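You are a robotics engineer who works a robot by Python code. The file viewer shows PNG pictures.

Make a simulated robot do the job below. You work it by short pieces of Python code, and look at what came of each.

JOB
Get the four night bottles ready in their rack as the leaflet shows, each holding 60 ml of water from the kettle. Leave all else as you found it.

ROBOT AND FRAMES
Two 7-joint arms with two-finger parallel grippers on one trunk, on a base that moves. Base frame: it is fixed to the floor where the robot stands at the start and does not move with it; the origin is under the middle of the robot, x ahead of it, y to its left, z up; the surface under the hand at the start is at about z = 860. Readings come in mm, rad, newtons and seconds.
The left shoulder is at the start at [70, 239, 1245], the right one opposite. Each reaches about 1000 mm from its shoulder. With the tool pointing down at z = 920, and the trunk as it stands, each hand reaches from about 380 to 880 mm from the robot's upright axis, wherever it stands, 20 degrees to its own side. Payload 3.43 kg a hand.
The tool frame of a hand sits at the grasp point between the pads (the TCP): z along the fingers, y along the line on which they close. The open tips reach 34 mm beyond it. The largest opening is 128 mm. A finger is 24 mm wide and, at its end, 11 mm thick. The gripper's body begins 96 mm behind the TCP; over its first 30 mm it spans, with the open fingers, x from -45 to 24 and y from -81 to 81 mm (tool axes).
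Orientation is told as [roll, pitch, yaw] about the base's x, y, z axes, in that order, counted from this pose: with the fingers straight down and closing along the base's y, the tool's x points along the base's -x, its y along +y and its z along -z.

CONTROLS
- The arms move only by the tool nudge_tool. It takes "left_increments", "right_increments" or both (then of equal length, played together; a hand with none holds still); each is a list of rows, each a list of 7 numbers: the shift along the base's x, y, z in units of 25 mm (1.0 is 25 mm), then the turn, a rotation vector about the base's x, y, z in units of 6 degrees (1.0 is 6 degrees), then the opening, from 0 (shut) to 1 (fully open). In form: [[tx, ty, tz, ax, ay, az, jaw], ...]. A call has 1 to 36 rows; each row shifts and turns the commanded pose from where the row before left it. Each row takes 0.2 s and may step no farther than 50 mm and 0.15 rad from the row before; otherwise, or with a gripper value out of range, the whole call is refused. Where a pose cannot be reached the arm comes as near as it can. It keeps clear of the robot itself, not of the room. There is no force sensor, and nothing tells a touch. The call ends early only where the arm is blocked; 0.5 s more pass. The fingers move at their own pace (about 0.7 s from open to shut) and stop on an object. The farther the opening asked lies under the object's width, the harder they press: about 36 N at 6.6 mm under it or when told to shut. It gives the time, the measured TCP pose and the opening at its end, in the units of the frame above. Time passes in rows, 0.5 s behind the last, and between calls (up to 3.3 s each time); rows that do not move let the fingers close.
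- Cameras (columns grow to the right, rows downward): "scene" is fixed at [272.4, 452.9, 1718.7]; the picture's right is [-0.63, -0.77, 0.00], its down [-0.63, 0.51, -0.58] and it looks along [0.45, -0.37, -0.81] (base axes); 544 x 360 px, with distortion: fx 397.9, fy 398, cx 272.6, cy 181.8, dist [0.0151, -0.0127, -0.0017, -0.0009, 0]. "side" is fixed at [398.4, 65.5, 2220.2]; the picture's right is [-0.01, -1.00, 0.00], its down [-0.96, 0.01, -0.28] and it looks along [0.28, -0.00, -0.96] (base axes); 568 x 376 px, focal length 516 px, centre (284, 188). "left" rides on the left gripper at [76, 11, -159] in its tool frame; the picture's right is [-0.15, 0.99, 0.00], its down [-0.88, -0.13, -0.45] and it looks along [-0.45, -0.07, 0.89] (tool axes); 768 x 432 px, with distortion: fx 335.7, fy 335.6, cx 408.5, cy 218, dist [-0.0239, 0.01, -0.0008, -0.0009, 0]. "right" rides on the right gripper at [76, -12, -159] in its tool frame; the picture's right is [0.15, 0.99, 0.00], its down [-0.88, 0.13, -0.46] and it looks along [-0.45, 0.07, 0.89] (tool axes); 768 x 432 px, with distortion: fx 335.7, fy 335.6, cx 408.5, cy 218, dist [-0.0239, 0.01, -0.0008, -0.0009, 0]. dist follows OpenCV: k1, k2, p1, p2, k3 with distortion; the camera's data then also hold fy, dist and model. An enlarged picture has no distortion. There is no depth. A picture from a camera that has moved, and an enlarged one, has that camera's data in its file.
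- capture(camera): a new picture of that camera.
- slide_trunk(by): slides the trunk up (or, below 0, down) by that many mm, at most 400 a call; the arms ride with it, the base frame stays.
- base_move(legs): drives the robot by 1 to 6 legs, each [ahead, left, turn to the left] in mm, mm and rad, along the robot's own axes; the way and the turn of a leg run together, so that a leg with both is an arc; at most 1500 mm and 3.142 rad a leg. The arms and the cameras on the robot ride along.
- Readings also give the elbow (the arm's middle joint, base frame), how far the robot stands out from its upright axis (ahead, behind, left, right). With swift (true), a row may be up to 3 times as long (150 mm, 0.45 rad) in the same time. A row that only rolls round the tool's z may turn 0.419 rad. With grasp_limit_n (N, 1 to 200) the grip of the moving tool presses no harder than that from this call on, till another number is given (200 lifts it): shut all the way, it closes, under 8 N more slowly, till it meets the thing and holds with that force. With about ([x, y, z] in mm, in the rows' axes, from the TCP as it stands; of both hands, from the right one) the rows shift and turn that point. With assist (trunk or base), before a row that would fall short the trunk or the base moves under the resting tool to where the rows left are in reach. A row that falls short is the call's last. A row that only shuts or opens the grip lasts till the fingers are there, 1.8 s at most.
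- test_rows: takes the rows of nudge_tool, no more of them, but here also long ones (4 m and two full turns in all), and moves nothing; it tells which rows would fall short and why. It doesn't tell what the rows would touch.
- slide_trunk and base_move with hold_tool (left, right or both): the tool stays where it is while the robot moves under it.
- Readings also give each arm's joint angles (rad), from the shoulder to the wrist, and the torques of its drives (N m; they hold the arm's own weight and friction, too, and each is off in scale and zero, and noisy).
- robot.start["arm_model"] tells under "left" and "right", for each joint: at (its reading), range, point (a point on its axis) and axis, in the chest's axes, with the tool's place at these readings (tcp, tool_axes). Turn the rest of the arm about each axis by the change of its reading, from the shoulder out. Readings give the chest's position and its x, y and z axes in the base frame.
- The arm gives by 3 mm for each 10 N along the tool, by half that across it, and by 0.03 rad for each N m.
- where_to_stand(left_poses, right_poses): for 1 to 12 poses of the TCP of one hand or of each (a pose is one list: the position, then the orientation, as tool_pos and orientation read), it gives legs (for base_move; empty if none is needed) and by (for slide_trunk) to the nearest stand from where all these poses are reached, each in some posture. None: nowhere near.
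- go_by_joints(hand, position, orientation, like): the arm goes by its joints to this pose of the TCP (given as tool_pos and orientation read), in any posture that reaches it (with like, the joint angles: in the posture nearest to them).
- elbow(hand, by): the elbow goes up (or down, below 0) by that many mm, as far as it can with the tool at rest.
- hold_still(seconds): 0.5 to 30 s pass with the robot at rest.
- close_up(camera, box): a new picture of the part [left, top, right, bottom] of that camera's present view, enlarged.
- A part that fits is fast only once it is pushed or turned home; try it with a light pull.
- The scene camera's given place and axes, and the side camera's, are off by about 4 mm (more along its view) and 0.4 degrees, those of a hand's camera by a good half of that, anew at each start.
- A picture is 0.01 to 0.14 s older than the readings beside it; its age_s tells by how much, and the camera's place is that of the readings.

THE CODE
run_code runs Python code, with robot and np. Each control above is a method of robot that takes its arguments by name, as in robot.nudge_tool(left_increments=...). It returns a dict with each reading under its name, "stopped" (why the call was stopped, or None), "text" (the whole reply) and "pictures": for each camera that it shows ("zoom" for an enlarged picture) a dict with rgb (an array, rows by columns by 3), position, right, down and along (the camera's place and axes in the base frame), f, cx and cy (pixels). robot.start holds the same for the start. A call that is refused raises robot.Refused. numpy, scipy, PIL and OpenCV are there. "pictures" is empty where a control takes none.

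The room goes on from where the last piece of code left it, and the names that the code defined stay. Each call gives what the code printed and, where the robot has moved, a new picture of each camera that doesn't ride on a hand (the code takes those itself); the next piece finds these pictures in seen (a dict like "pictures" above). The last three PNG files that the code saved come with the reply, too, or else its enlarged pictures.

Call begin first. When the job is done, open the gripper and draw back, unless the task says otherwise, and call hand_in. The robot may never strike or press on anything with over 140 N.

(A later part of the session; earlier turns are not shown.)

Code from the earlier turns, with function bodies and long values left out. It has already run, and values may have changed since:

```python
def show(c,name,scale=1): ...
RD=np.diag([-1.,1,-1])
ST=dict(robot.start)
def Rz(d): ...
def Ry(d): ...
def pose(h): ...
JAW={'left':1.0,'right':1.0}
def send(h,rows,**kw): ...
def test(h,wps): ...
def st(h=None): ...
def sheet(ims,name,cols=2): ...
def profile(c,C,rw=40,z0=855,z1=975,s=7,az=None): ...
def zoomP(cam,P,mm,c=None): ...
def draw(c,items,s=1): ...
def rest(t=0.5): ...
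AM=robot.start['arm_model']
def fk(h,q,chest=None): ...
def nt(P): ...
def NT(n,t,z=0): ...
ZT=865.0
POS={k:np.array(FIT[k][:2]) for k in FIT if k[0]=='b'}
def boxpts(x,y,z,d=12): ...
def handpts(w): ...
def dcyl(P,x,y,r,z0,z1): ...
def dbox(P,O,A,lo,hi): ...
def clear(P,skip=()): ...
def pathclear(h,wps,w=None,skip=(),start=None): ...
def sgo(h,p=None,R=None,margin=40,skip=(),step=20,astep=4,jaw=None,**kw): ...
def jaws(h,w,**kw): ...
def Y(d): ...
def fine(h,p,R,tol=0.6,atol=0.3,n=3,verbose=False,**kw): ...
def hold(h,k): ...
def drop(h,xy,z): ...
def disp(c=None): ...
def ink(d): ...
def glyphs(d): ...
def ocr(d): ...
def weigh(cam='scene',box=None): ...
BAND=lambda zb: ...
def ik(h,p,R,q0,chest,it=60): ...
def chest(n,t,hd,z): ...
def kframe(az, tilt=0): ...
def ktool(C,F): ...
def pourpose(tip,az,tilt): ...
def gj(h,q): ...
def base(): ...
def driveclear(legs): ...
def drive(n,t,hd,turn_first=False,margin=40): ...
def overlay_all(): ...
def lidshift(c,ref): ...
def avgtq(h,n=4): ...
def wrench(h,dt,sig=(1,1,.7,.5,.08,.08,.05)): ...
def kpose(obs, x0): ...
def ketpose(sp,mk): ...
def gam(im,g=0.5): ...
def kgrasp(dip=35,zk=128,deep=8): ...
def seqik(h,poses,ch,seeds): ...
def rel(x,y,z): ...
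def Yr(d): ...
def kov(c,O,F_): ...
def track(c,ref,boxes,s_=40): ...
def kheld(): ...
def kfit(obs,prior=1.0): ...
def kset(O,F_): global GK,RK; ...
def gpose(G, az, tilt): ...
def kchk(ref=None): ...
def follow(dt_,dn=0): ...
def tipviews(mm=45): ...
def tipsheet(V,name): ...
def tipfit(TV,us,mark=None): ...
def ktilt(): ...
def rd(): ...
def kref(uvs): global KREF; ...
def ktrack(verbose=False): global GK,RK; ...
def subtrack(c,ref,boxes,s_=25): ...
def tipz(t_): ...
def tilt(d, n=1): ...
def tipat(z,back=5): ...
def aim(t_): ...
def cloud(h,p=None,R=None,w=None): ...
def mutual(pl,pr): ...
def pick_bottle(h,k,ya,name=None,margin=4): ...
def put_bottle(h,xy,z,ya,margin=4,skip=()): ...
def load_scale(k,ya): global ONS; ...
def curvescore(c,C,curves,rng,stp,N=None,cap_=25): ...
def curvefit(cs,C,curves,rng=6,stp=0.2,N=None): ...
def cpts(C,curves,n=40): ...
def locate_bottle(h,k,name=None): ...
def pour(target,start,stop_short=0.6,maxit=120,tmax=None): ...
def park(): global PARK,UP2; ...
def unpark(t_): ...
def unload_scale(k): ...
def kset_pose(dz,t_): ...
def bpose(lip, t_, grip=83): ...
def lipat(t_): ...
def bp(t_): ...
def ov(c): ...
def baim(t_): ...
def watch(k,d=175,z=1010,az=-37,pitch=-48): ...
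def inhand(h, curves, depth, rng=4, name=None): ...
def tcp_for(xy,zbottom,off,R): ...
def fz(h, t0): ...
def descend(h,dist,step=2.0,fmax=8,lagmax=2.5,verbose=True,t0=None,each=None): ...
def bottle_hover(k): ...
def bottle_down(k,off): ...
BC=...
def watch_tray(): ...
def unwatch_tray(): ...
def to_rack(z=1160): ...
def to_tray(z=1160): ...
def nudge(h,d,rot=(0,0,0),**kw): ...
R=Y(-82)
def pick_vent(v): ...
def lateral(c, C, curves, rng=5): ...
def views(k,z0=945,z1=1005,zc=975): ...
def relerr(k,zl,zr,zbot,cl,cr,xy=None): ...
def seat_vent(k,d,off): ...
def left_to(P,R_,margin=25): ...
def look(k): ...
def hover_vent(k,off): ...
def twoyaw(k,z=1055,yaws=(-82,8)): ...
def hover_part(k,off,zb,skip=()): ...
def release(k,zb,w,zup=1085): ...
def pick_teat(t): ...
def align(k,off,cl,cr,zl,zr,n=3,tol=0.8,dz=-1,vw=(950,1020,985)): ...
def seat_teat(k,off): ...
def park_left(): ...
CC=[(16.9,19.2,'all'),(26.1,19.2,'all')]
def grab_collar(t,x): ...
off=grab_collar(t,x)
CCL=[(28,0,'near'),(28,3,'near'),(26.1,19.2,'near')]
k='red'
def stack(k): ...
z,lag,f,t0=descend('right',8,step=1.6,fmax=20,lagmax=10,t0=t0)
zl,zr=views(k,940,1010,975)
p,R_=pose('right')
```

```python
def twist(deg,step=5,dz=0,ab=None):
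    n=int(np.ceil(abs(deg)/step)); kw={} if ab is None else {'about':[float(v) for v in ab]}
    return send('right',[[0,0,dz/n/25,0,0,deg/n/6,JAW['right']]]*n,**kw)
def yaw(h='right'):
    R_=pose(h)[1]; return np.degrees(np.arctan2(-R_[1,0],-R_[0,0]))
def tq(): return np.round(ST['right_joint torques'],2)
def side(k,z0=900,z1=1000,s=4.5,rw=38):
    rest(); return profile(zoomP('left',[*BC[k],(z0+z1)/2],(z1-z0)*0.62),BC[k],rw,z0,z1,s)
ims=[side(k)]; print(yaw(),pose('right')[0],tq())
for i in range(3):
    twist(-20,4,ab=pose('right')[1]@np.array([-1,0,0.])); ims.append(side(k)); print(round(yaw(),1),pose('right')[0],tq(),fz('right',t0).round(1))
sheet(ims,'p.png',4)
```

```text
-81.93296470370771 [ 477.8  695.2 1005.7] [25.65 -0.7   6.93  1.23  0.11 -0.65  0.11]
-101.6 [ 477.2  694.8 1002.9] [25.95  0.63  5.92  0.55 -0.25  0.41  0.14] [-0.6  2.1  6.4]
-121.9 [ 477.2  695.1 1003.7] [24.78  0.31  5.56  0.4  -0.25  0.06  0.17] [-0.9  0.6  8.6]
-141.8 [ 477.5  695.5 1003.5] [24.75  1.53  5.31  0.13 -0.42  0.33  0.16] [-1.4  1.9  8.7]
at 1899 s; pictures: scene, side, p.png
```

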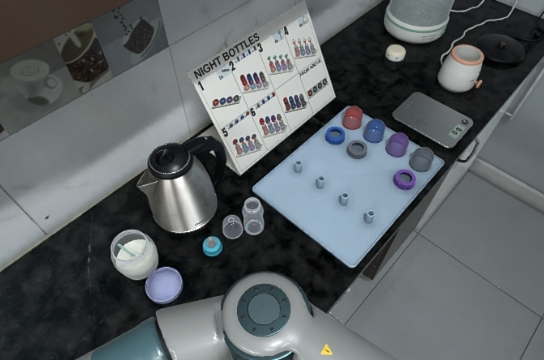

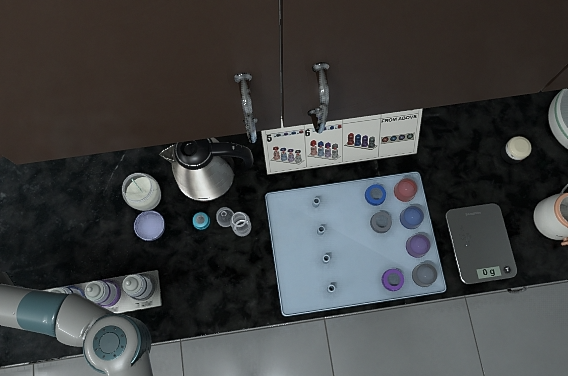

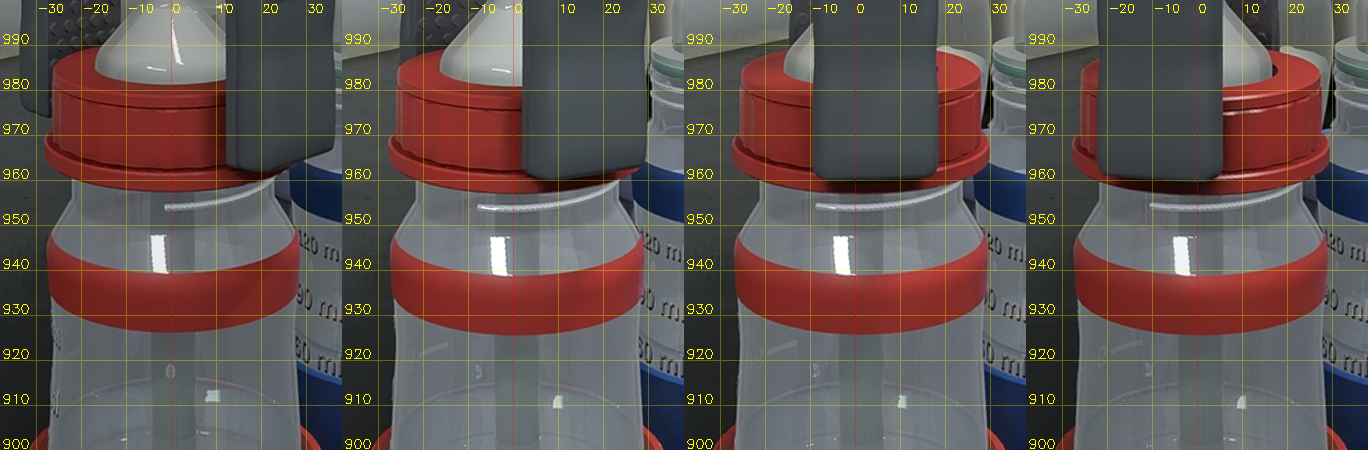

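```python
print(test('right',[(None,Y(-190)),(None,Y(-235))])[:200] if False else ST['right_joint angles'])
ims=[side(k,935,995,7)]
for i in range(3):
    twist(-30,4,dz=-0.3,ab=pose('right')[1]@np.array([-1,0,0.])); ims.append(side(k,935,995,7)); print(round(yaw(),1),pose('right')[0],tq(),fz('right',t0).round(1))
sheet(ims,'p.png',2); print(ST['right_joint angles'])
```

```text
[1.524, -0.068, -1.564, 1.204, -1.623, 1.56, 0.733]
-171.7 [ 478.9  694.6 1004.3] [25.68 -0.33  6.4   0.89  0.03  0.11  0.1 ] [0.4 0.6 6.4]
158.1 [ 478.7  694.1 1004.3] [26.4  -0.17  6.02  0.66 -0.13  0.01  0.19] [-0.4  0.4  6.2]
128.3 [ 477.9  692.  1002.2] [25.91 -0.42  6.63  1.28  0.23  0.02  0.18] [1.1 0.2 5.8]
[1.51, -0.063, -1.541, 1.21, -1.642, 1.578, 2.299]
at 1908 s; pictures: scene, side, p.png
```

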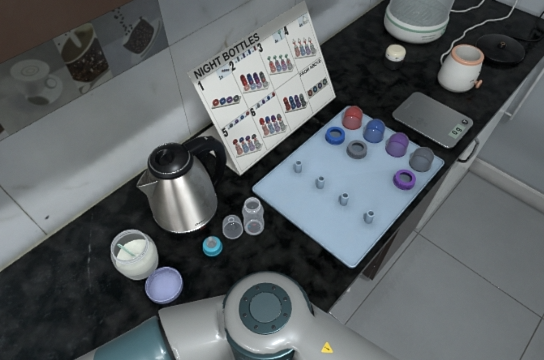

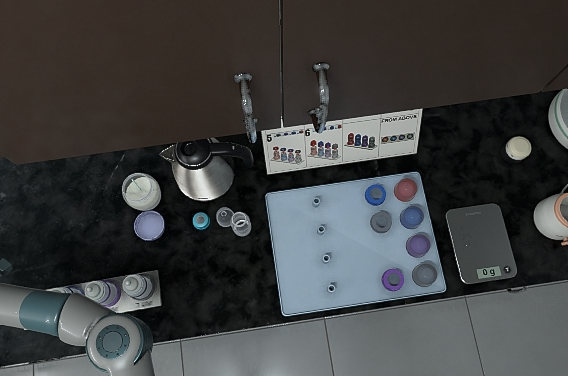

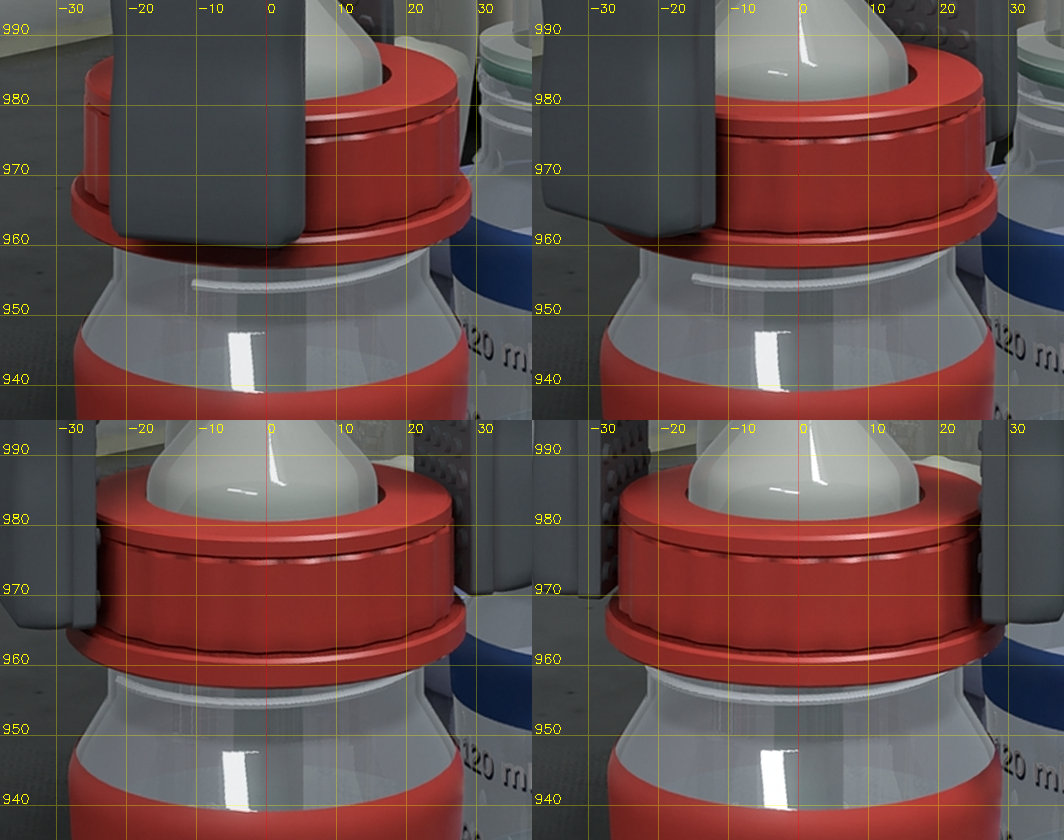

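```python
ims=[side(k,905,995,6)]
nudge('right',[0,0,7]); ims.append(side(k,905,995,6)); print(pose('right')[0],fz('right',t0).round(1))
sheet(ims,'p.png',2)
```

```text
[ 477.3  691.7 1005.8] [ 0.3 -0.2 -1.6]
at 1910 s; pictures: scene, side, p.png
```

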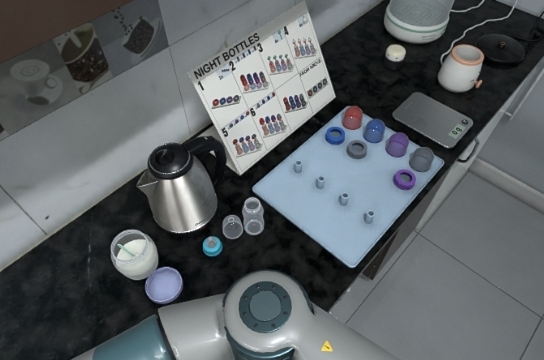

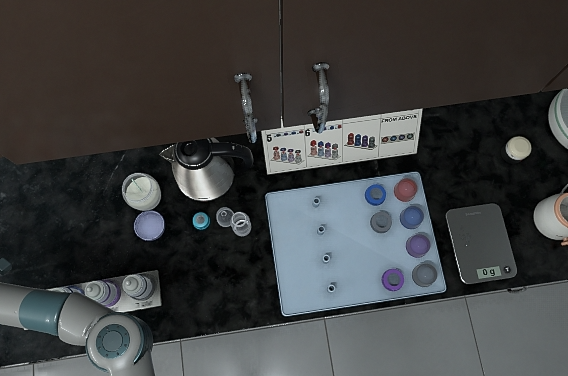

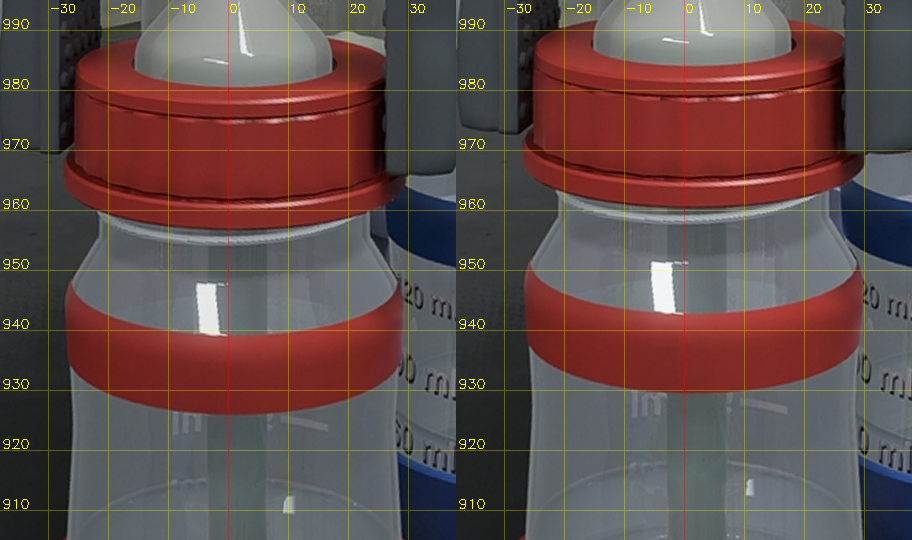

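```python
nudge('right',[0,0,-4.5]); print(pose('right')[0],fz('right',t0).round(1))
jaws('right',66); rest(); drop('right',BC[k],964)
p,R_=pose('right'); sgo('right',[p[0],p[1],1090],R_,margin=-1,skip=stack(k),step=10)
twist(150,15); print(yaw(),ST['right_joint angles'])
def HR(pitch=-75,az=8,top=True): return Rz(az)@Ry(pitch)@RD@(Rz(180) if top else np.eye(3))
def holdpose(k,back=10,z=926,pitch=-75,az=8,top=True):
    R_=HR(pitch,az,top); return np.r_[BC[k],z]-R_[:,2]*back,R_
st(); print(nt(base()))
```

```text
[ 476.4  692.3 1003.6] [ 0.6 -0.1  2.1]
-82.04755626273388 [1.63, -0.072, -1.477, 1.201, -1.559, 1.677, -0.307]
left [ 337.6  797.6 1010.9] [ -0.3 -47.9 -36.8] w 128.0 elb [-35.1, 1148.8, 1205.4] q [0.953, 1.351, -1.213, 2.407, 0.988, -0.703, 0.424]
right [ 476.7  692.6 1091.6] [  0.3  -0.5 -82. ] w 65.7 elb [383.8, 366.9, 1293.4] q [1.63, -0.072, -1.477, 1.201, -1.559, 1.677, -0.307]
[-59.453 491.659]
at 1916 s; pictures: scene, side
```

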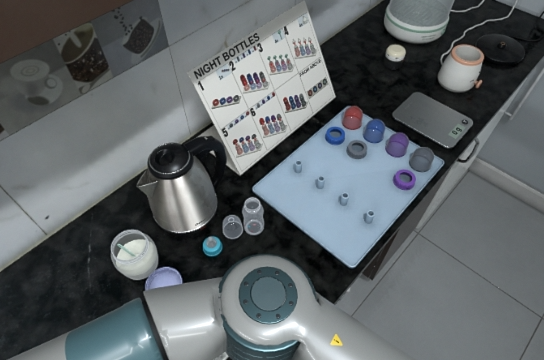

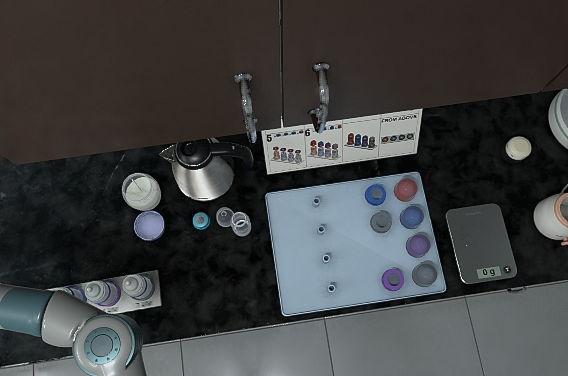

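```python
print({k_:v for k_,v in ST.items() if 'chest' in k_ or 'stand' in k_ or 'out' in k_})
for top in (True,False):
  for pitch in (-75,-65):
    for az in (8,-2):
        P,R_=holdpose('red',pitch=pitch,az=az,top=top); Pp,_=holdpose('red',back=100,pitch=pitch,az=az,top=top)
        Rm=HR(pitch,az,False)
        wps=[(NT(430,760,1020),Rz(-20)@Ry(-60)@RD),(Pp+[0,0,40],Rm)]
        if top: wps+=[(None,Rm@Rz(-90)),(None,R_)]
        wps+=[(Pp,R_),(P,R_)]
        print(top,pitch,az,test('left',wps)[:220])
```

```text
{"right joints allow a turn about the tool's z of": [3.316, -2.618], 'stands out': [694.0, 299.0, 729.0, 301.0], 'chest position': [-124.5, 483.3, 1265.7], 'chest axes': [[0.9921, 0.1255, -0.0037], [-0.1255, 0.9921, -0.0022], [0.0034, 0.0027, 1.0]]}
True -75 8 left hand would fall short: row 1, 2, 3, 4, 5, 8, 9, 10 (row 1: joint 4 at its end (1 is at the shoulder); short by 8.0 mm and 0.122 rad; another posture of the arm reaches the last pose; with assist the robot looks for 
True -75 -2 left hand would fall short: row 1, 2, 3, 4 (row 1: joint 4 at its end (1 is at the shoulder); short by 8.0 mm and 0.122 rad; another posture of the arm reaches the last pose; with assist the robot looks for a place from 
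True -65 8 left hand would fall short: row 1, 2, 3, 4, 5, 6, 7, 8, 9, 10 (row 1: joint 4 at its end (1 is at the shoulder); short by 8.0 mm and 0.122 rad; another posture of the arm reaches the last pose; with assist the robot look
True -65 -2 left hand would fall short: row 1, 2, 3, 4, 5, 6, 7, 8 (row 1: joint 4 at its end (1 is at the shoulder); short by 8.0 mm and 0.122 rad; another posture of the arm reaches the last pose; with assist the robot looks for a
False -75 8 left hand would fall short: row 1, 2, 3, 4 (row 1: joint 4 at its end (1 is at the shoulder); short by 8.0 mm and 0.122 rad; another posture of the arm reaches the last pose; with assist the robot looks for a place from 
False -75 -2 left hand would fall short: row 1, 2, 3 (row 1: joint 4 at its end (1 is at the shoulder); short by 8.0 mm and 0.122 rad; another posture of the arm reaches the last pose; with assist the robot looks for a place from whi
False -65 8 left hand would fall short: row 1, 2, 3, 4 (row 1: joint 4 at its end (1 is at the shoulder); short by 8.0 mm and 0.122 rad; another posture of the arm reaches the last pose; with assist the robot looks for a place from 
False -65 -2 left hand would fall short: row 1, 2, 3 (row 1: joint 4 at its end (1 is at the shoulder); short by 8.0 mm and 0.122 rad; another posture of the arm reaches the last pose; with assist the robot looks for a place from whi
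at 1916 s; pictures: scene, side
```

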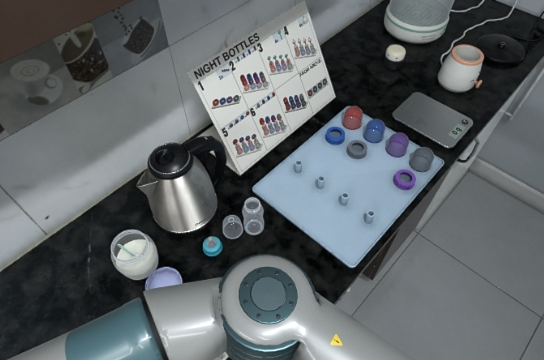

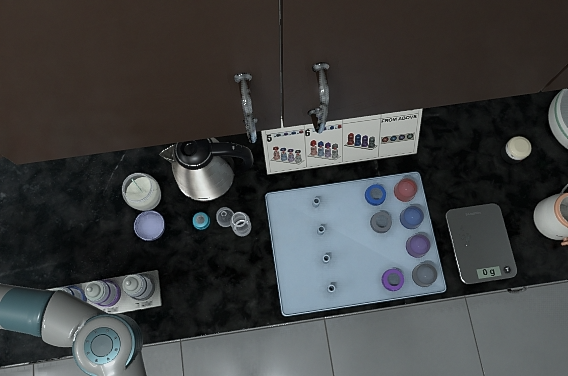

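```python
cp0=np.array(ST['chest position']); cA0=np.array(ST['chest axes']).T; b0=nt(base())
ql=np.array(ST['left_joint angles']); qr=np.array(ST['right_joint angles'])
print(np.round(AM['left']['range'],2))
T,RT,pts,axs=fk('left',ql); print('wrist to tcp',np.linalg.norm(T-pts[5]),'shoulder-wrist',np.linalg.norm(pts[5]-pts[1]),nt(pts[1]),pts[1][2])
tk=nt(BC['red'])[1]
for bn in (-100,-140,-180):
  for dtb in (-130,-60,0,60):
    for dz in (0,):
        ch=(cp0+NT(bn-b0[0],tk+dtb-b0[1],dz),cA0)
        P,R_=holdpose('red',pitch=-72,az=8,top=False); Pp,_=holdpose('red',back=95,pitch=-72,az=8,top=False)
        q1,e1,m1,el1=ik('left',Pp,R_,ql,ch); q2,e2,m2,el2=ik('left',P,R_,q1,ch)
        q3,e3,m3,el3=ik('right',np.r_[BC['red'],1000],Y(-82),qr,ch); q4,e4,m4,el4=ik('right',np.r_[BC['red'],1130],Y(-82),qr,ch)
        print(bn,dtb,dz,'pre',e1,m1,q1.round(2),'hold',e2,m2,q2.round(2),'right',e3,m3,e4,m4,round(q3[3],2))
```

```text
[[-1.15  2.97]
 [-0.4   2.57]
 [-2.57  2.57]
 [ 0.03  2.51]
 [-2.86  2.86]
 [-2.01  2.01]
 [-3.    3.  ]]
wrist to tcp 236.01022963821833 shoulder-wrist 346.38532688227485 [ 12.751 732.801] 1265.8336798358444
-100 -130 0 pre 0.0 0.23 [ 0.2   0.36 -0.72  2.29 -0.49 -1.3   0.82] hold 0.0 0.47 [ 0.29  0.32 -0.66  2.04 -0.43 -1.13  0.83] right 0.0 0.26 0.0 0.25 0.98
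-100 -60 0 pre 0.0 0.31 [ 0.2   0.18 -0.77  2.21 -0.61 -1.32  0.75] hold 0.0 0.55 [ 0.34  0.2  -0.76  1.97 -0.53 -1.2   0.87] right 0.0 0.44 0.0 0.42 1.18
-100 0 0 pre 0.0 0.4 [ 0.24  0.06 -0.86  2.11 -0.7  -1.35  0.78] hold 0.0 0.51 [ 0.4   0.11 -0.87  1.88 -0.6  -1.26  0.93] right 0.0 0.57 0.0 0.5 1.31
-100 60 0 pre 0.0 0.37 [ 0.29 -0.03 -0.95  1.99 -0.77 -1.39  0.84] hold 0.0 0.42 [ 0.47  0.02 -0.97  1.77 -0.65 -1.31  1.01] right 0.0 0.59 0.0 0.5 1.4
-140 -130 0 pre 0.0 0.32 [ 0.31  0.4  -0.76  2.19 -0.43 -1.29  0.9 ] hold 0.0 0.58 [ 0.39  0.34 -0.71  1.93 -0.39 -1.1   0.9 ] right 0.0 0.17 0.0 0.15 0.7
-140 -60 0 pre 0.0 0.4 [ 0.31  0.21 -0.79  2.12 -0.55 -1.31  0.82] hold 0.0 0.62 [ 0.44  0.22 -0.79  1.86 -0.48 -1.17  0.93] right 0.0 0.37 0.0 0.35 0.96
-140 0 0 pre 0.0 0.49 [ 0.34  0.09 -0.86  2.02 -0.63 -1.34  0.84] hold 0.0 0.53 [ 0.5   0.13 -0.89  1.77 -0.54 -1.23  0.99] right 0.0 0.51 0.0 0.46 1.11
-140 60 0 pre 0.0 0.39 [ 0.4  -0.01 -0.95  1.91 -0.69 -1.39  0.9 ] hold 0.0 0.44 [ 0.57  0.04 -1.    1.66 -0.58 -1.28  1.08] right 0.0 0.57 0.0 0.47 1.21
-180 -130 0 pre 0.0 0.42 [ 0.42  0.42 -0.81  2.09 -0.38 -1.26  0.96] hold 0.0 0.7 [ 0.49  0.36 -0.76  1.81 -0.35 -1.07  0.96] right 11.6 0.0 33.2 0.0 0.03
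-180 -60 0 pre 0.0 0.5 [ 0.42  0.24 -0.83  2.02 -0.48 -1.3   0.9 ] hold 0.0 0.63 [ 0.54  0.23 -0.83  1.74 -0.44 -1.13  0.99] right 0.0 0.26 0.0 0.23 0.65
-180 0 0 pre 0.0 0.52 [ 0.45  0.12 -0.89  1.93 -0.56 -1.33  0.92] hold 0.0 0.54 [ 0.6   0.14 -0.93  1.66 -0.49 -1.19  1.06] right 0.0 0.42 0.0 0.4 0.85
-180 60 0 pre 0.0 0.42 [ 0.5   0.02 -0.97  1.81 -0.61 -1.37  0.98] hold 0.0 0.45 [ 0.67  0.05 -1.04  1.54 -0.51 -1.24  1.15] right 0.0 0.54 0.0 0.43 0.98
at 1916 s; pictures: none, as the robot has not moved
```

```python
def pick_collar(t):
    sgo('right',[*POS[t],1040],R,margin=25,jaw=63/128.2); sgo('right',[*POS[t],950],R,margin=8,skip=(t,),step=14); rest()
    zr=zoomP('right',[*POS[t],880],45); x,q_=curvefit([zr],[*POS[t],ZT],CC+[(28,3,'front')],6,0.1); print(t,x.round(1),(x-POS[t]).round(1),q_)
    if np.linalg.norm(x-POS[t])>4 or q_>0.7: show(draw(zr,cpts([*x,ZT],CC),1.3),'r.png'); raise RuntimeError('collar?')
    return grab_collar(t,x)
def hover_collar(k,off):
    look(k)
    sgo('right',tcp_for(BC[k],1080,off,R),R,margin=40)
    T=tcp_for(BC[k],1022,off,R); sgo('right',T,R,margin=5,step=12); fine('right',T,R,tol=1.6,atol=.6,n=2)
    T=tcp_for(BC[k],984,off,R); sgo('right',T,R,margin=0,step=6,skip=stack(k)); print(fine('right',T,R,tol=2,atol=.6,n=1))
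    zl,zr=views(k,950,1020,985)
    return align(k,off,CCL,CC,zl,zr,n=3,tol=0.7)
to_tray(1130); off=pick_collar('c_blue'); to_rack(1130); k='blue'; d=hover_collar(k,off)
```

```text
base n,t [-34.3 104.9] hd 7.33 clear [('right:t0', 80), ('left:t2', 88)]
c_blue [ 767.  -184.5] [ 0.7 -1.9] 0.3
(array([-1.447,  0.625,  0.1  ]), array([0.147, 0.193, 0.506]))
w 52.7 [ 768.2 -185.1  903.7]
off [ 2.6  1.1 38.7] 0.37 52.7
base n,t [-57.7 487.5] hd 7.45 clear [('right:t0', 85), ('left:c_red', 90)]
(array([-0.631,  1.334,  0.588]), array([-0.154,  0.267, -0.296]))
  e [-0.63 -0.78] bottle -0.06 0.57 part 0.6 0.77
  e [-0.95 -0.3 ] bottle 0.5 0.76 part -0.39 0.23
d [-1.61  2.14]
  e [-0.63 -0.78] bottle 0.02 0.6 part 0.29 0.75
  e [-0.95 -0.3 ] bottle 0.57 0.66 part 0.72 0.23
d [0.06 0.3 ]
at 1967 s; pictures: scene, side, ih.png, p.png, r.png
```

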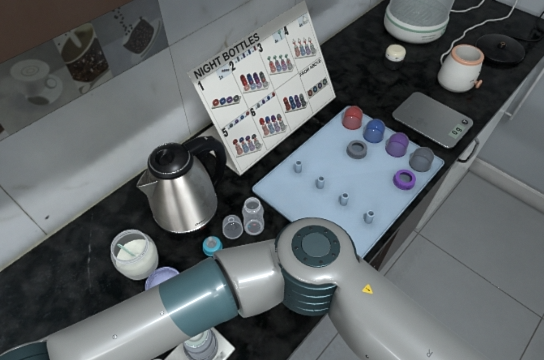

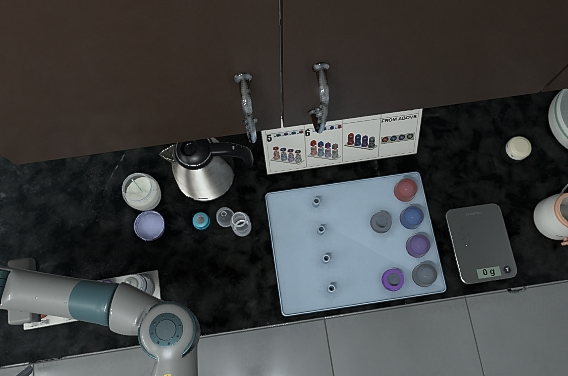

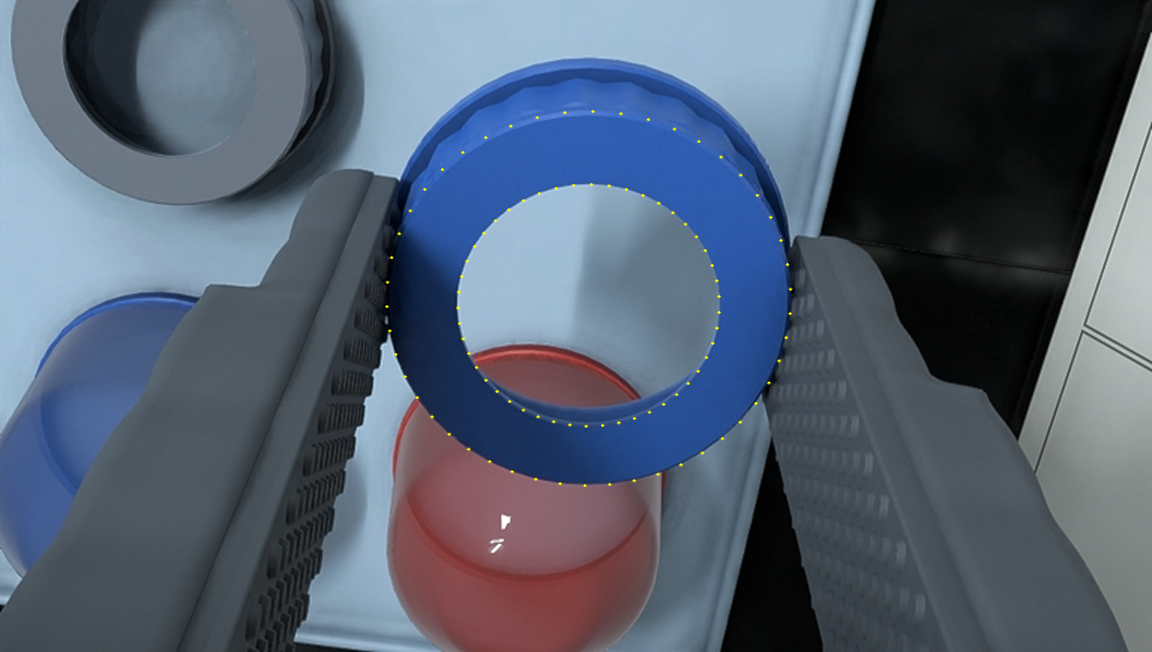

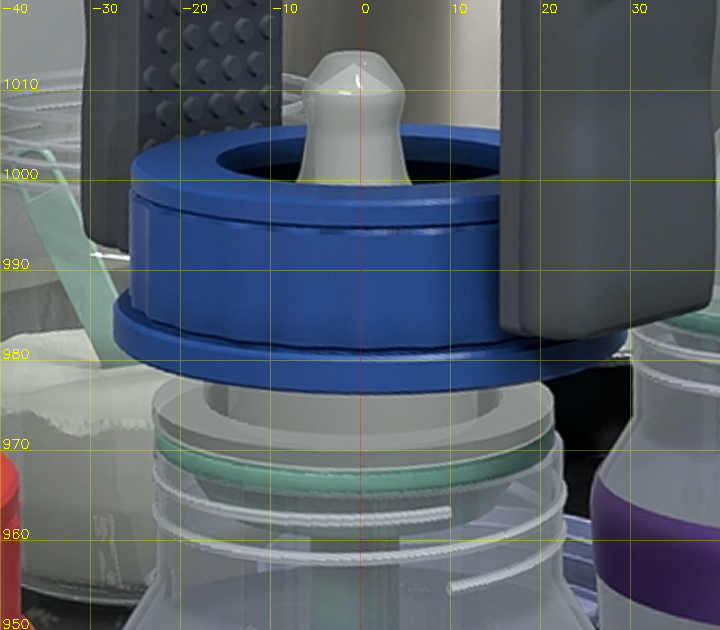

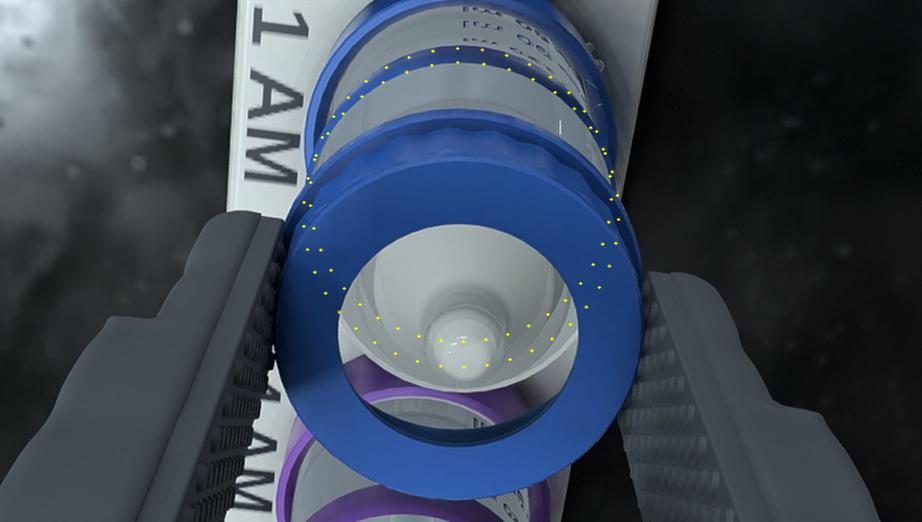

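```python
def start_collar(k,off):
    nudge('right',[0,0,-3]); z,lag,f,t0=descend('right',24,step=2,fmax=5,lagmax=4.5); print('bottom',z-off[2],f.round(1))
    a=side(k,935,1000,6)
    if z-off[2]>967.5: show(a,'p.png'); raise RuntimeError('collar hangs high')
    twist(-60,4,dz=-0.7,ab=pose('right')[1]@np.array([off[0],0,0.])); print(pose('right')[0],fz('right',t0).round(1))
    b_=side(k,935,1000,6)
    nudge('right',[0,0,2]); jaws('right',66); rest(); drop('right',BC[k],964)
    p,R_=pose('right'); sgo('right',[p[0],p[1],1090],R_,margin=-1,skip=stack(k),step=10); twist(60,12)
    sheet([a,b_,side(k,935,1000,6)],'p.png',3)
nudge('right',[0.3,0.4,0]); start_collar(k,off)
```

```text
z1016.2 lag-1.1 F-0.0 | z1015.6 lag0.3 F0.1 | z1014.3 lag1.0 F-0.4 | z1013.3 lag2.0 F-0.2 | z1011.3 lag2.0 F0.2 | z1009.3 lag2.0 F0.3 | z1004.9 lag-0.4 F-1.2 | z1004.8 lag1.5 F1.1 | z1004.7 lag3.4 F5.3
bottom 966.0120129398555 [-0.3 -0.4  5.3]
[ 489.6  606.  1004.9] [ 3.2 -0.9  6.4]
at 1983 s; pictures: scene, side, p.png
```

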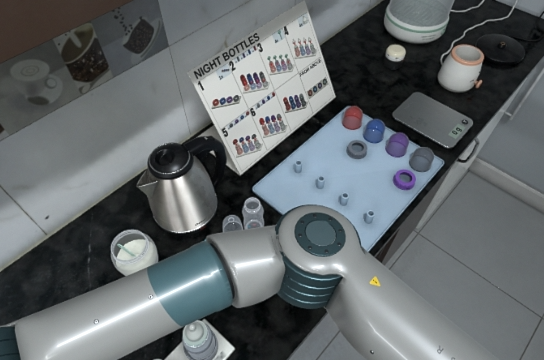

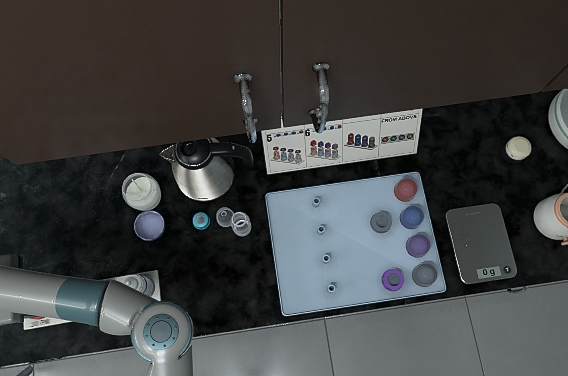

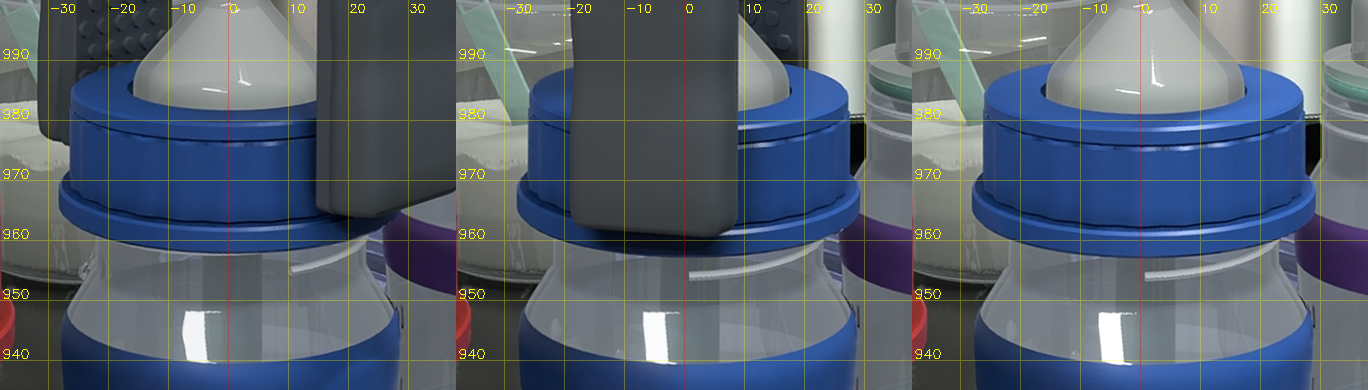

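```python
to_tray(1130); off=pick_collar('c_purple'); to_rack(1130); k='purple'; d=hover_collar(k,off)
```

```text
base n,t [-27.9  96. ] hd 7.68 clear [('right:t0', 82), ('left:c_blue', 87)]
c_purple [ 537.6 -215.7] [-0.4 -1.3] 0.28
(array([-0.321,  1.302,  0.3  ]), array([ 0.178, -0.033,  0.105]))
w 52.9 [ 537.9 -217.3  903.6]
off [-0.5  1.4 38.6] 0.29 52.9
base n,t [-63.  497.4] hd 7.45 clear [('right:t0', 84), ('left:c_blue', 89)]
Traceback (most recent call last):
  File "code160", line 7, in hover_collar
    look(k)
    ~~~~^^^
  File "code132", line 11, in look
    def look(k): return left_to(*watch(k if k!='grey' else 'purple'))
                        ~~~~~~~^^^^^^^^^^^^^^^^^^^^^^^^^^^^^^^^^^^^^^
  File "code132", line 2, in left_to
    if test('left',[(P,R_)]).startswith('every row'): return sgo('left',P,R_,margin=margin)
                                                             ~~~^^^^^^^^^^^^^^^^^^^^^^^^^^^
  File "code34", line 61, in sgo
    if c[0][1]<margin: raise RuntimeError(f'clearance {c}')
                       ^^^^^^^^^^^^^^^^^^^^^^^^^^^^^^^^^^^^
RuntimeError: clearance [('c_red', 22.4), ('t3', 29.8), ('b_red', 31.7), ('v3', 32.5)]
at 2017 s; pictures: scene, side, ih.png
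```

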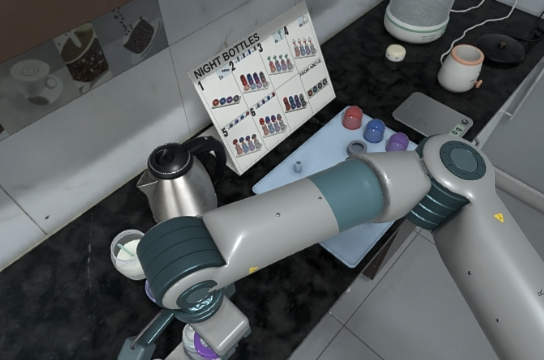

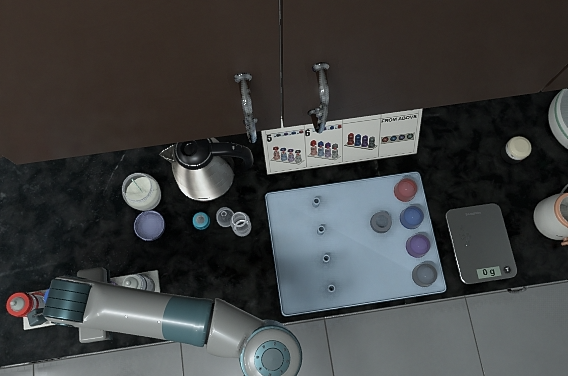

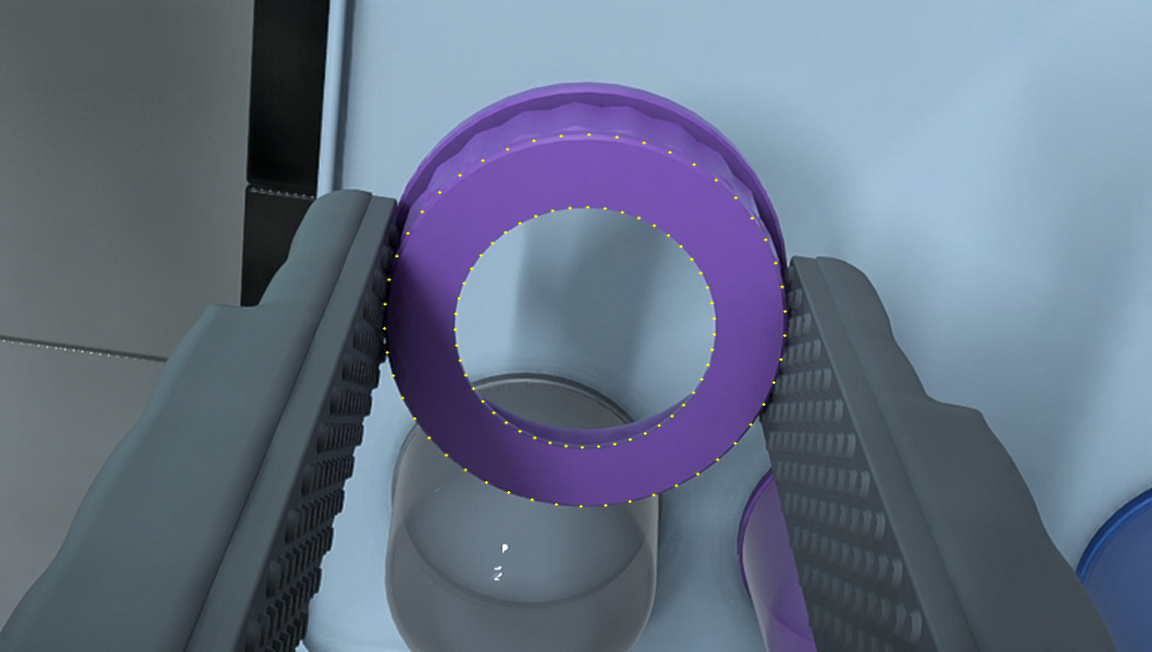

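```python
def look(k):
    kk=k if k!='grey' else 'purple'
    return left_to(*watch(kk,d=187 if kk=='purple' else 178,z=1012),margin=22)
d=hover_collar(k,off)
```

```text
(array([-0.233,  0.449, -0.009]), array([-0.146, -0.194,  0.047]))
  e [-0.62 -0.78] bottle 0.39 0.59 part -0.61 0.72
  e [-0.96 -0.28] bottle 1.34 0.66 part 0.25 0.25
d [-0.99 -0.49]
  e [-0.62 -0.78] bottle 0.39 0.58 part 0.52 0.73
  e [-0.95 -0.3 ] bottle 2.14 0.63 part 2.2 0.25
d [0.01 0.16]
at 2030 s; pictures: scene, side, p.png, r.png
```

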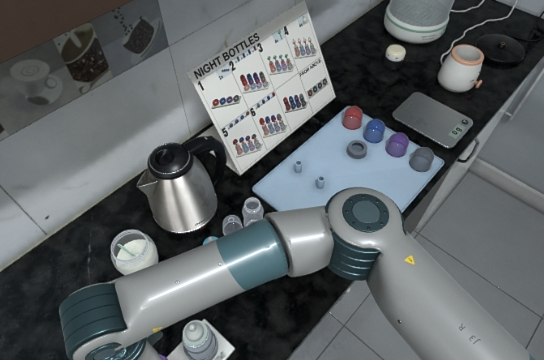

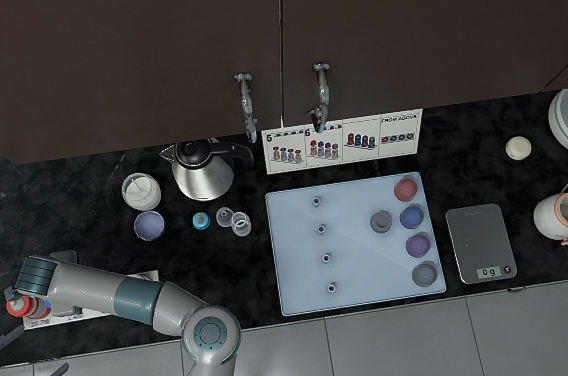

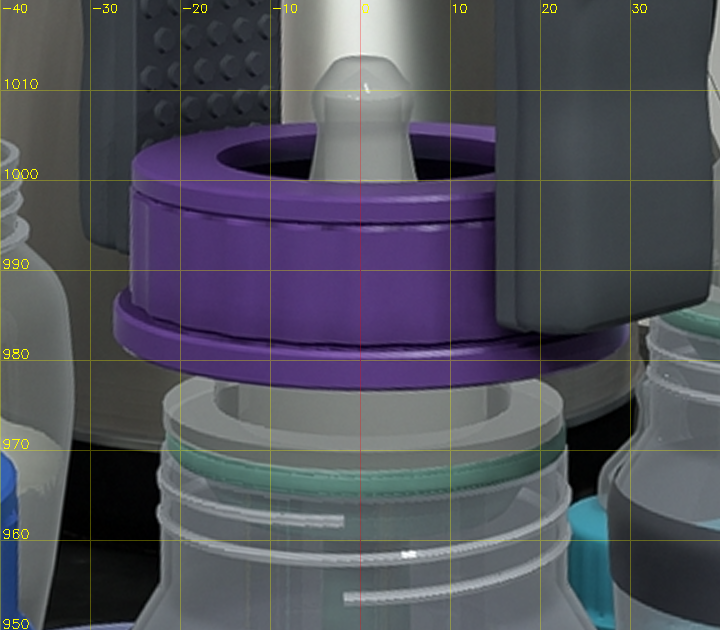

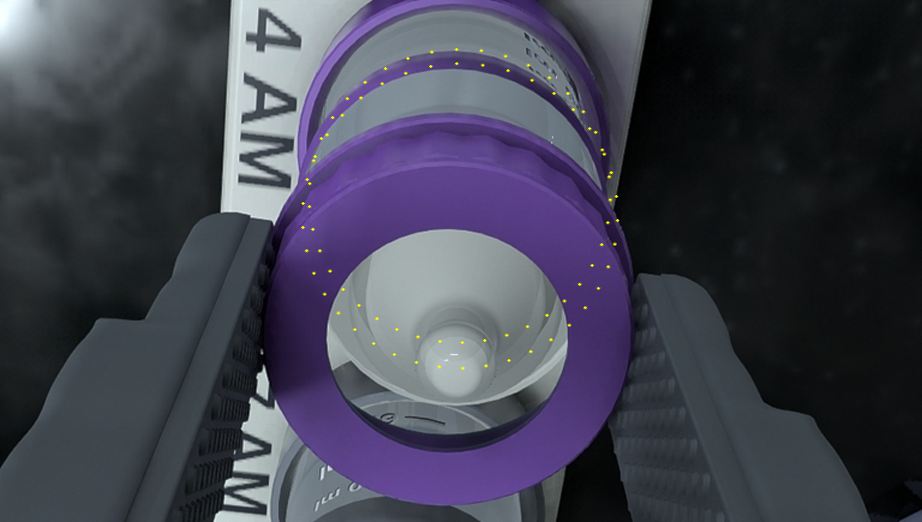

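```python
nudge('right',[0.3,-0.1,0]); start_collar(k,off)
```

```text
z1018.4 lag-1.2 F-0.0 | z1017.1 lag-0.5 F-0.1 | z1014.1 lag-1.5 F0.0 | z1012.3 lag-1.3 F-0.0 | z1010.8 lag-0.8 F-0.3 | z1008.1 lag-1.5 F0.1 | z1005.3 lag-2.3 F-0.9 | z1005.2 lag-0.4 F1.8 | z1004.7 lag1.1 F4.2 | z1004.7 lag3.1 F9.7
bottom 966.1086734096826 [-1.  -1.5  9.7]
[ 506.3  520.  1004.3] [-0.2  1.2  7. ]
at 2047 s; pictures: scene, side, p.png
```

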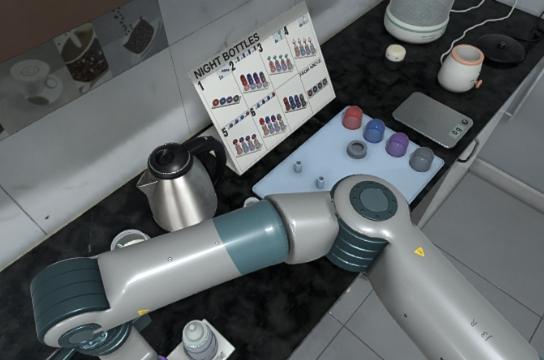

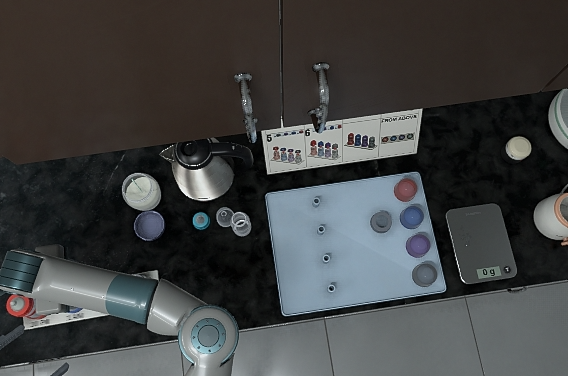

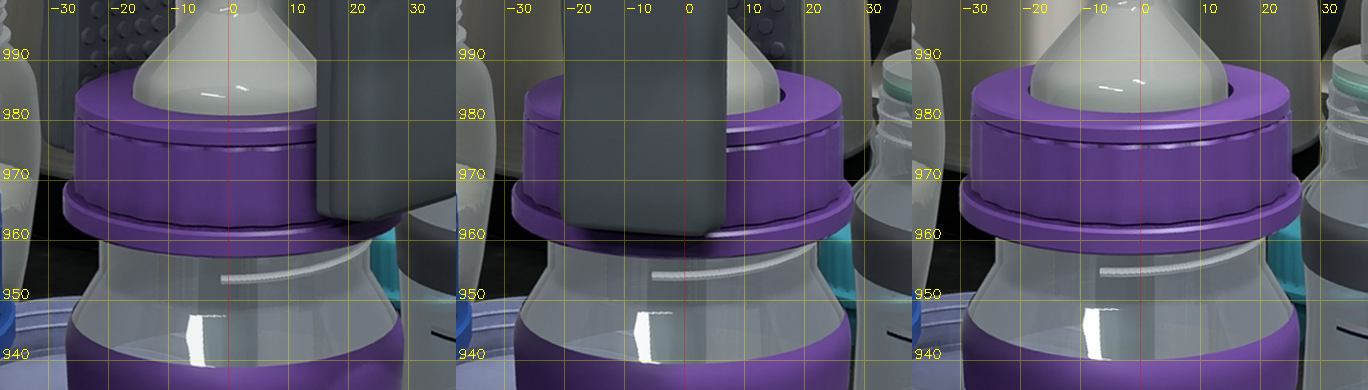

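```python
to_tray(1130); off=pick_collar('c_grey'); to_rack(1130); k='grey'; d=hover_collar(k,off)
```

```text
base n,t [-26.1  96.5] hd 7.39 clear [('right:t0', 84), ('left:c_blue', 91)]
c_grey [ 689.4 -195. ] [-0.7 -1.8] 0.29
(array([-0.513,  1.307, -0.3  ]), array([-0.089, -0.186, -0.067]))
w 52.9 [ 690.2 -196.1  904.5]
off [ 2.2  0.8 39.5] 0.39 52.9
base n,t [-63.4 487.3] hd 7.51 clear [('right:t0', 85), ('left:c_blue', 92)]
(array([ 1.673, -0.554, -0.902]), array([ 0.073, -0.105, -0.182]))
  e [-0.73 -0.69] bottle -0.93 0.73 part 0.98 0.74
  e [-0.95 -0.3 ] bottle 0.14 0.6 part 0.96 0.54
d [-0.04  2.84]
  e [-0.73 -0.69] bottle -0.93 0.73 part -0.74 0.71
  e [-0.95 -0.31] bottle 0.76 0.78 part 1.82 0.84
d [ 1.55 -1.37]
  e [-0.73 -0.69] bottle -1.0 0.73 part -1.31 0.64
  e [-0.96 -0.29] bottle -0.31 0.58 part -0.55 0.86
d [-0.17 -0.28]
at 2098 s; pictures: scene, side, ih.png, p.png, r.png
```

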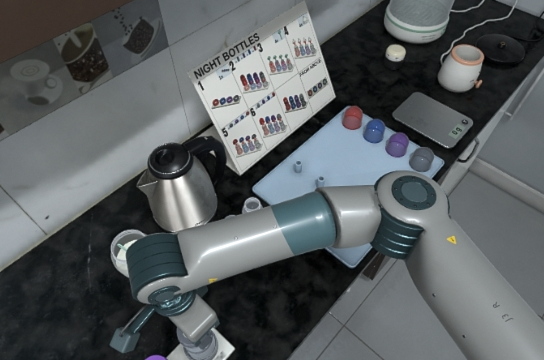

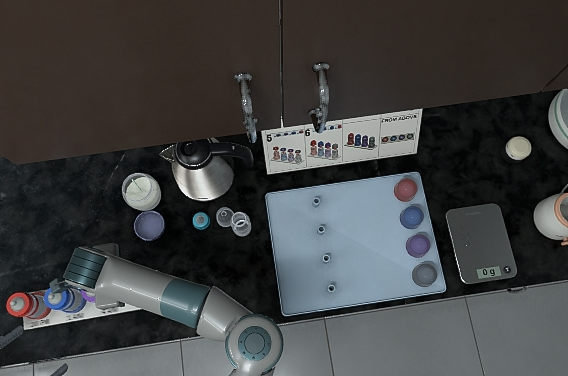

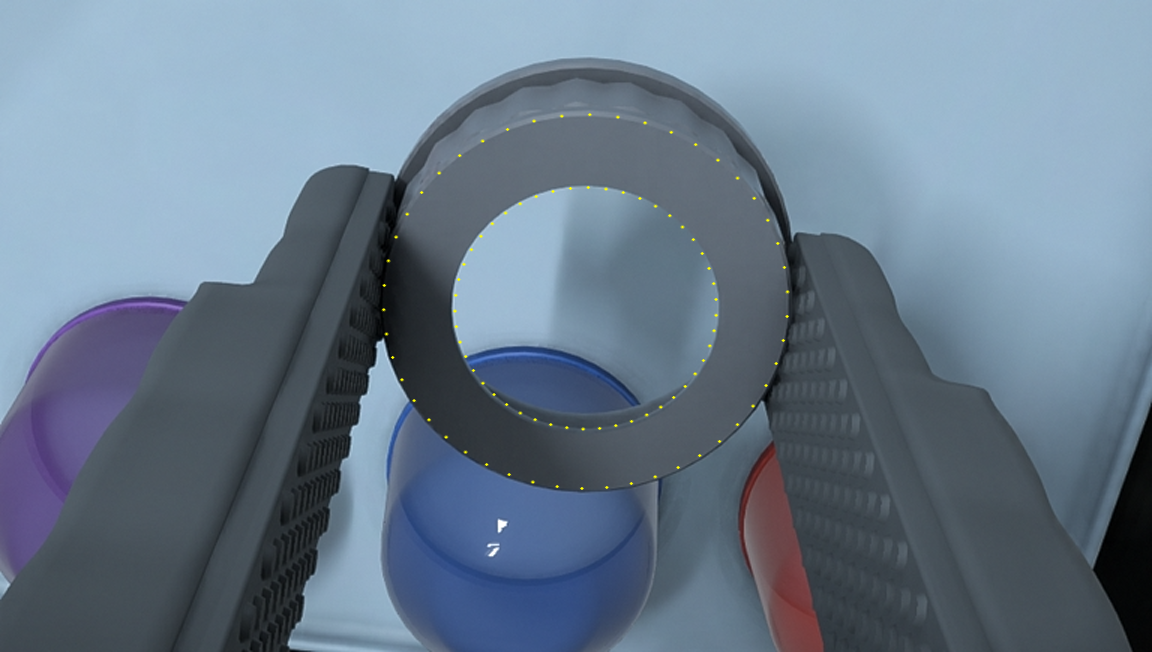

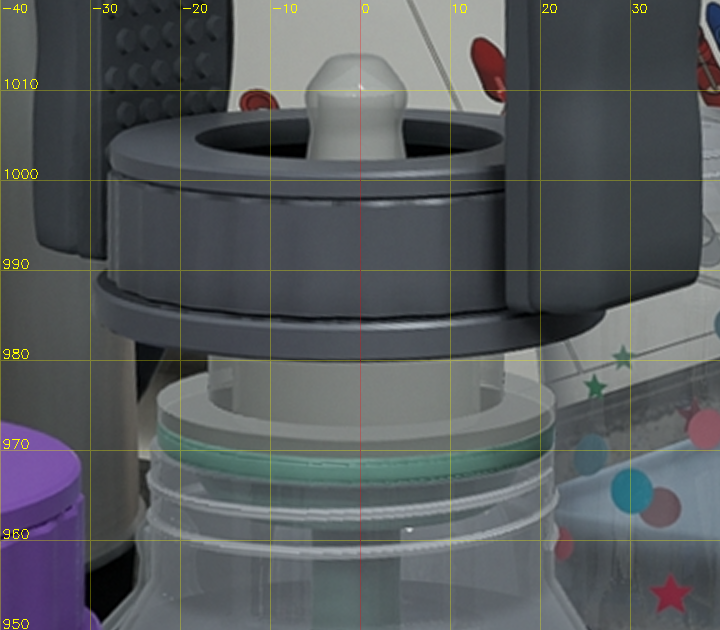

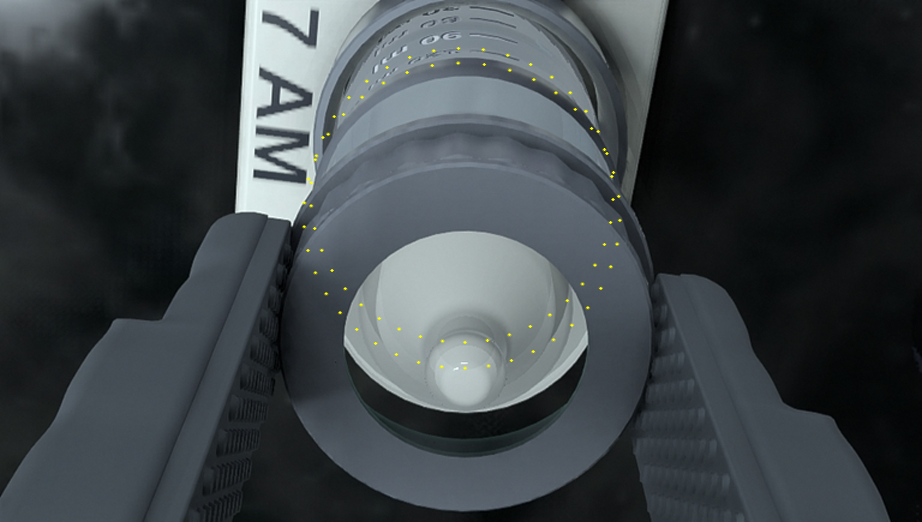

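```python
nudge('right',[-0.3,-0.4,0]); start_collar(k,off)
```

```text
z1019.3 lag0.8 F-0.0 | z1016.9 lag0.4 F0.2 | z1013.2 lag-1.3 F0.1 | z1012.8 lag0.3 F-0.2 | z1010.7 lag0.2 F0.2 | z1008.1 lag-0.4 F0.2 | z1006.6 lag0.1 F0.3 | z1003.7 lag-0.8 F-2.1 | z1003.7 lag1.2 F2.0 | z1003.6 lag3.1 F4.9 | z1003.6 lag5.1 F9.4
bottom 964.1024070330112 [-1.1 -1.1  9.4]
[ 519.2  431.7 1002.8] [2.1 0.1 9.4]
at 2116 s; pictures: scene, side, p.png
```

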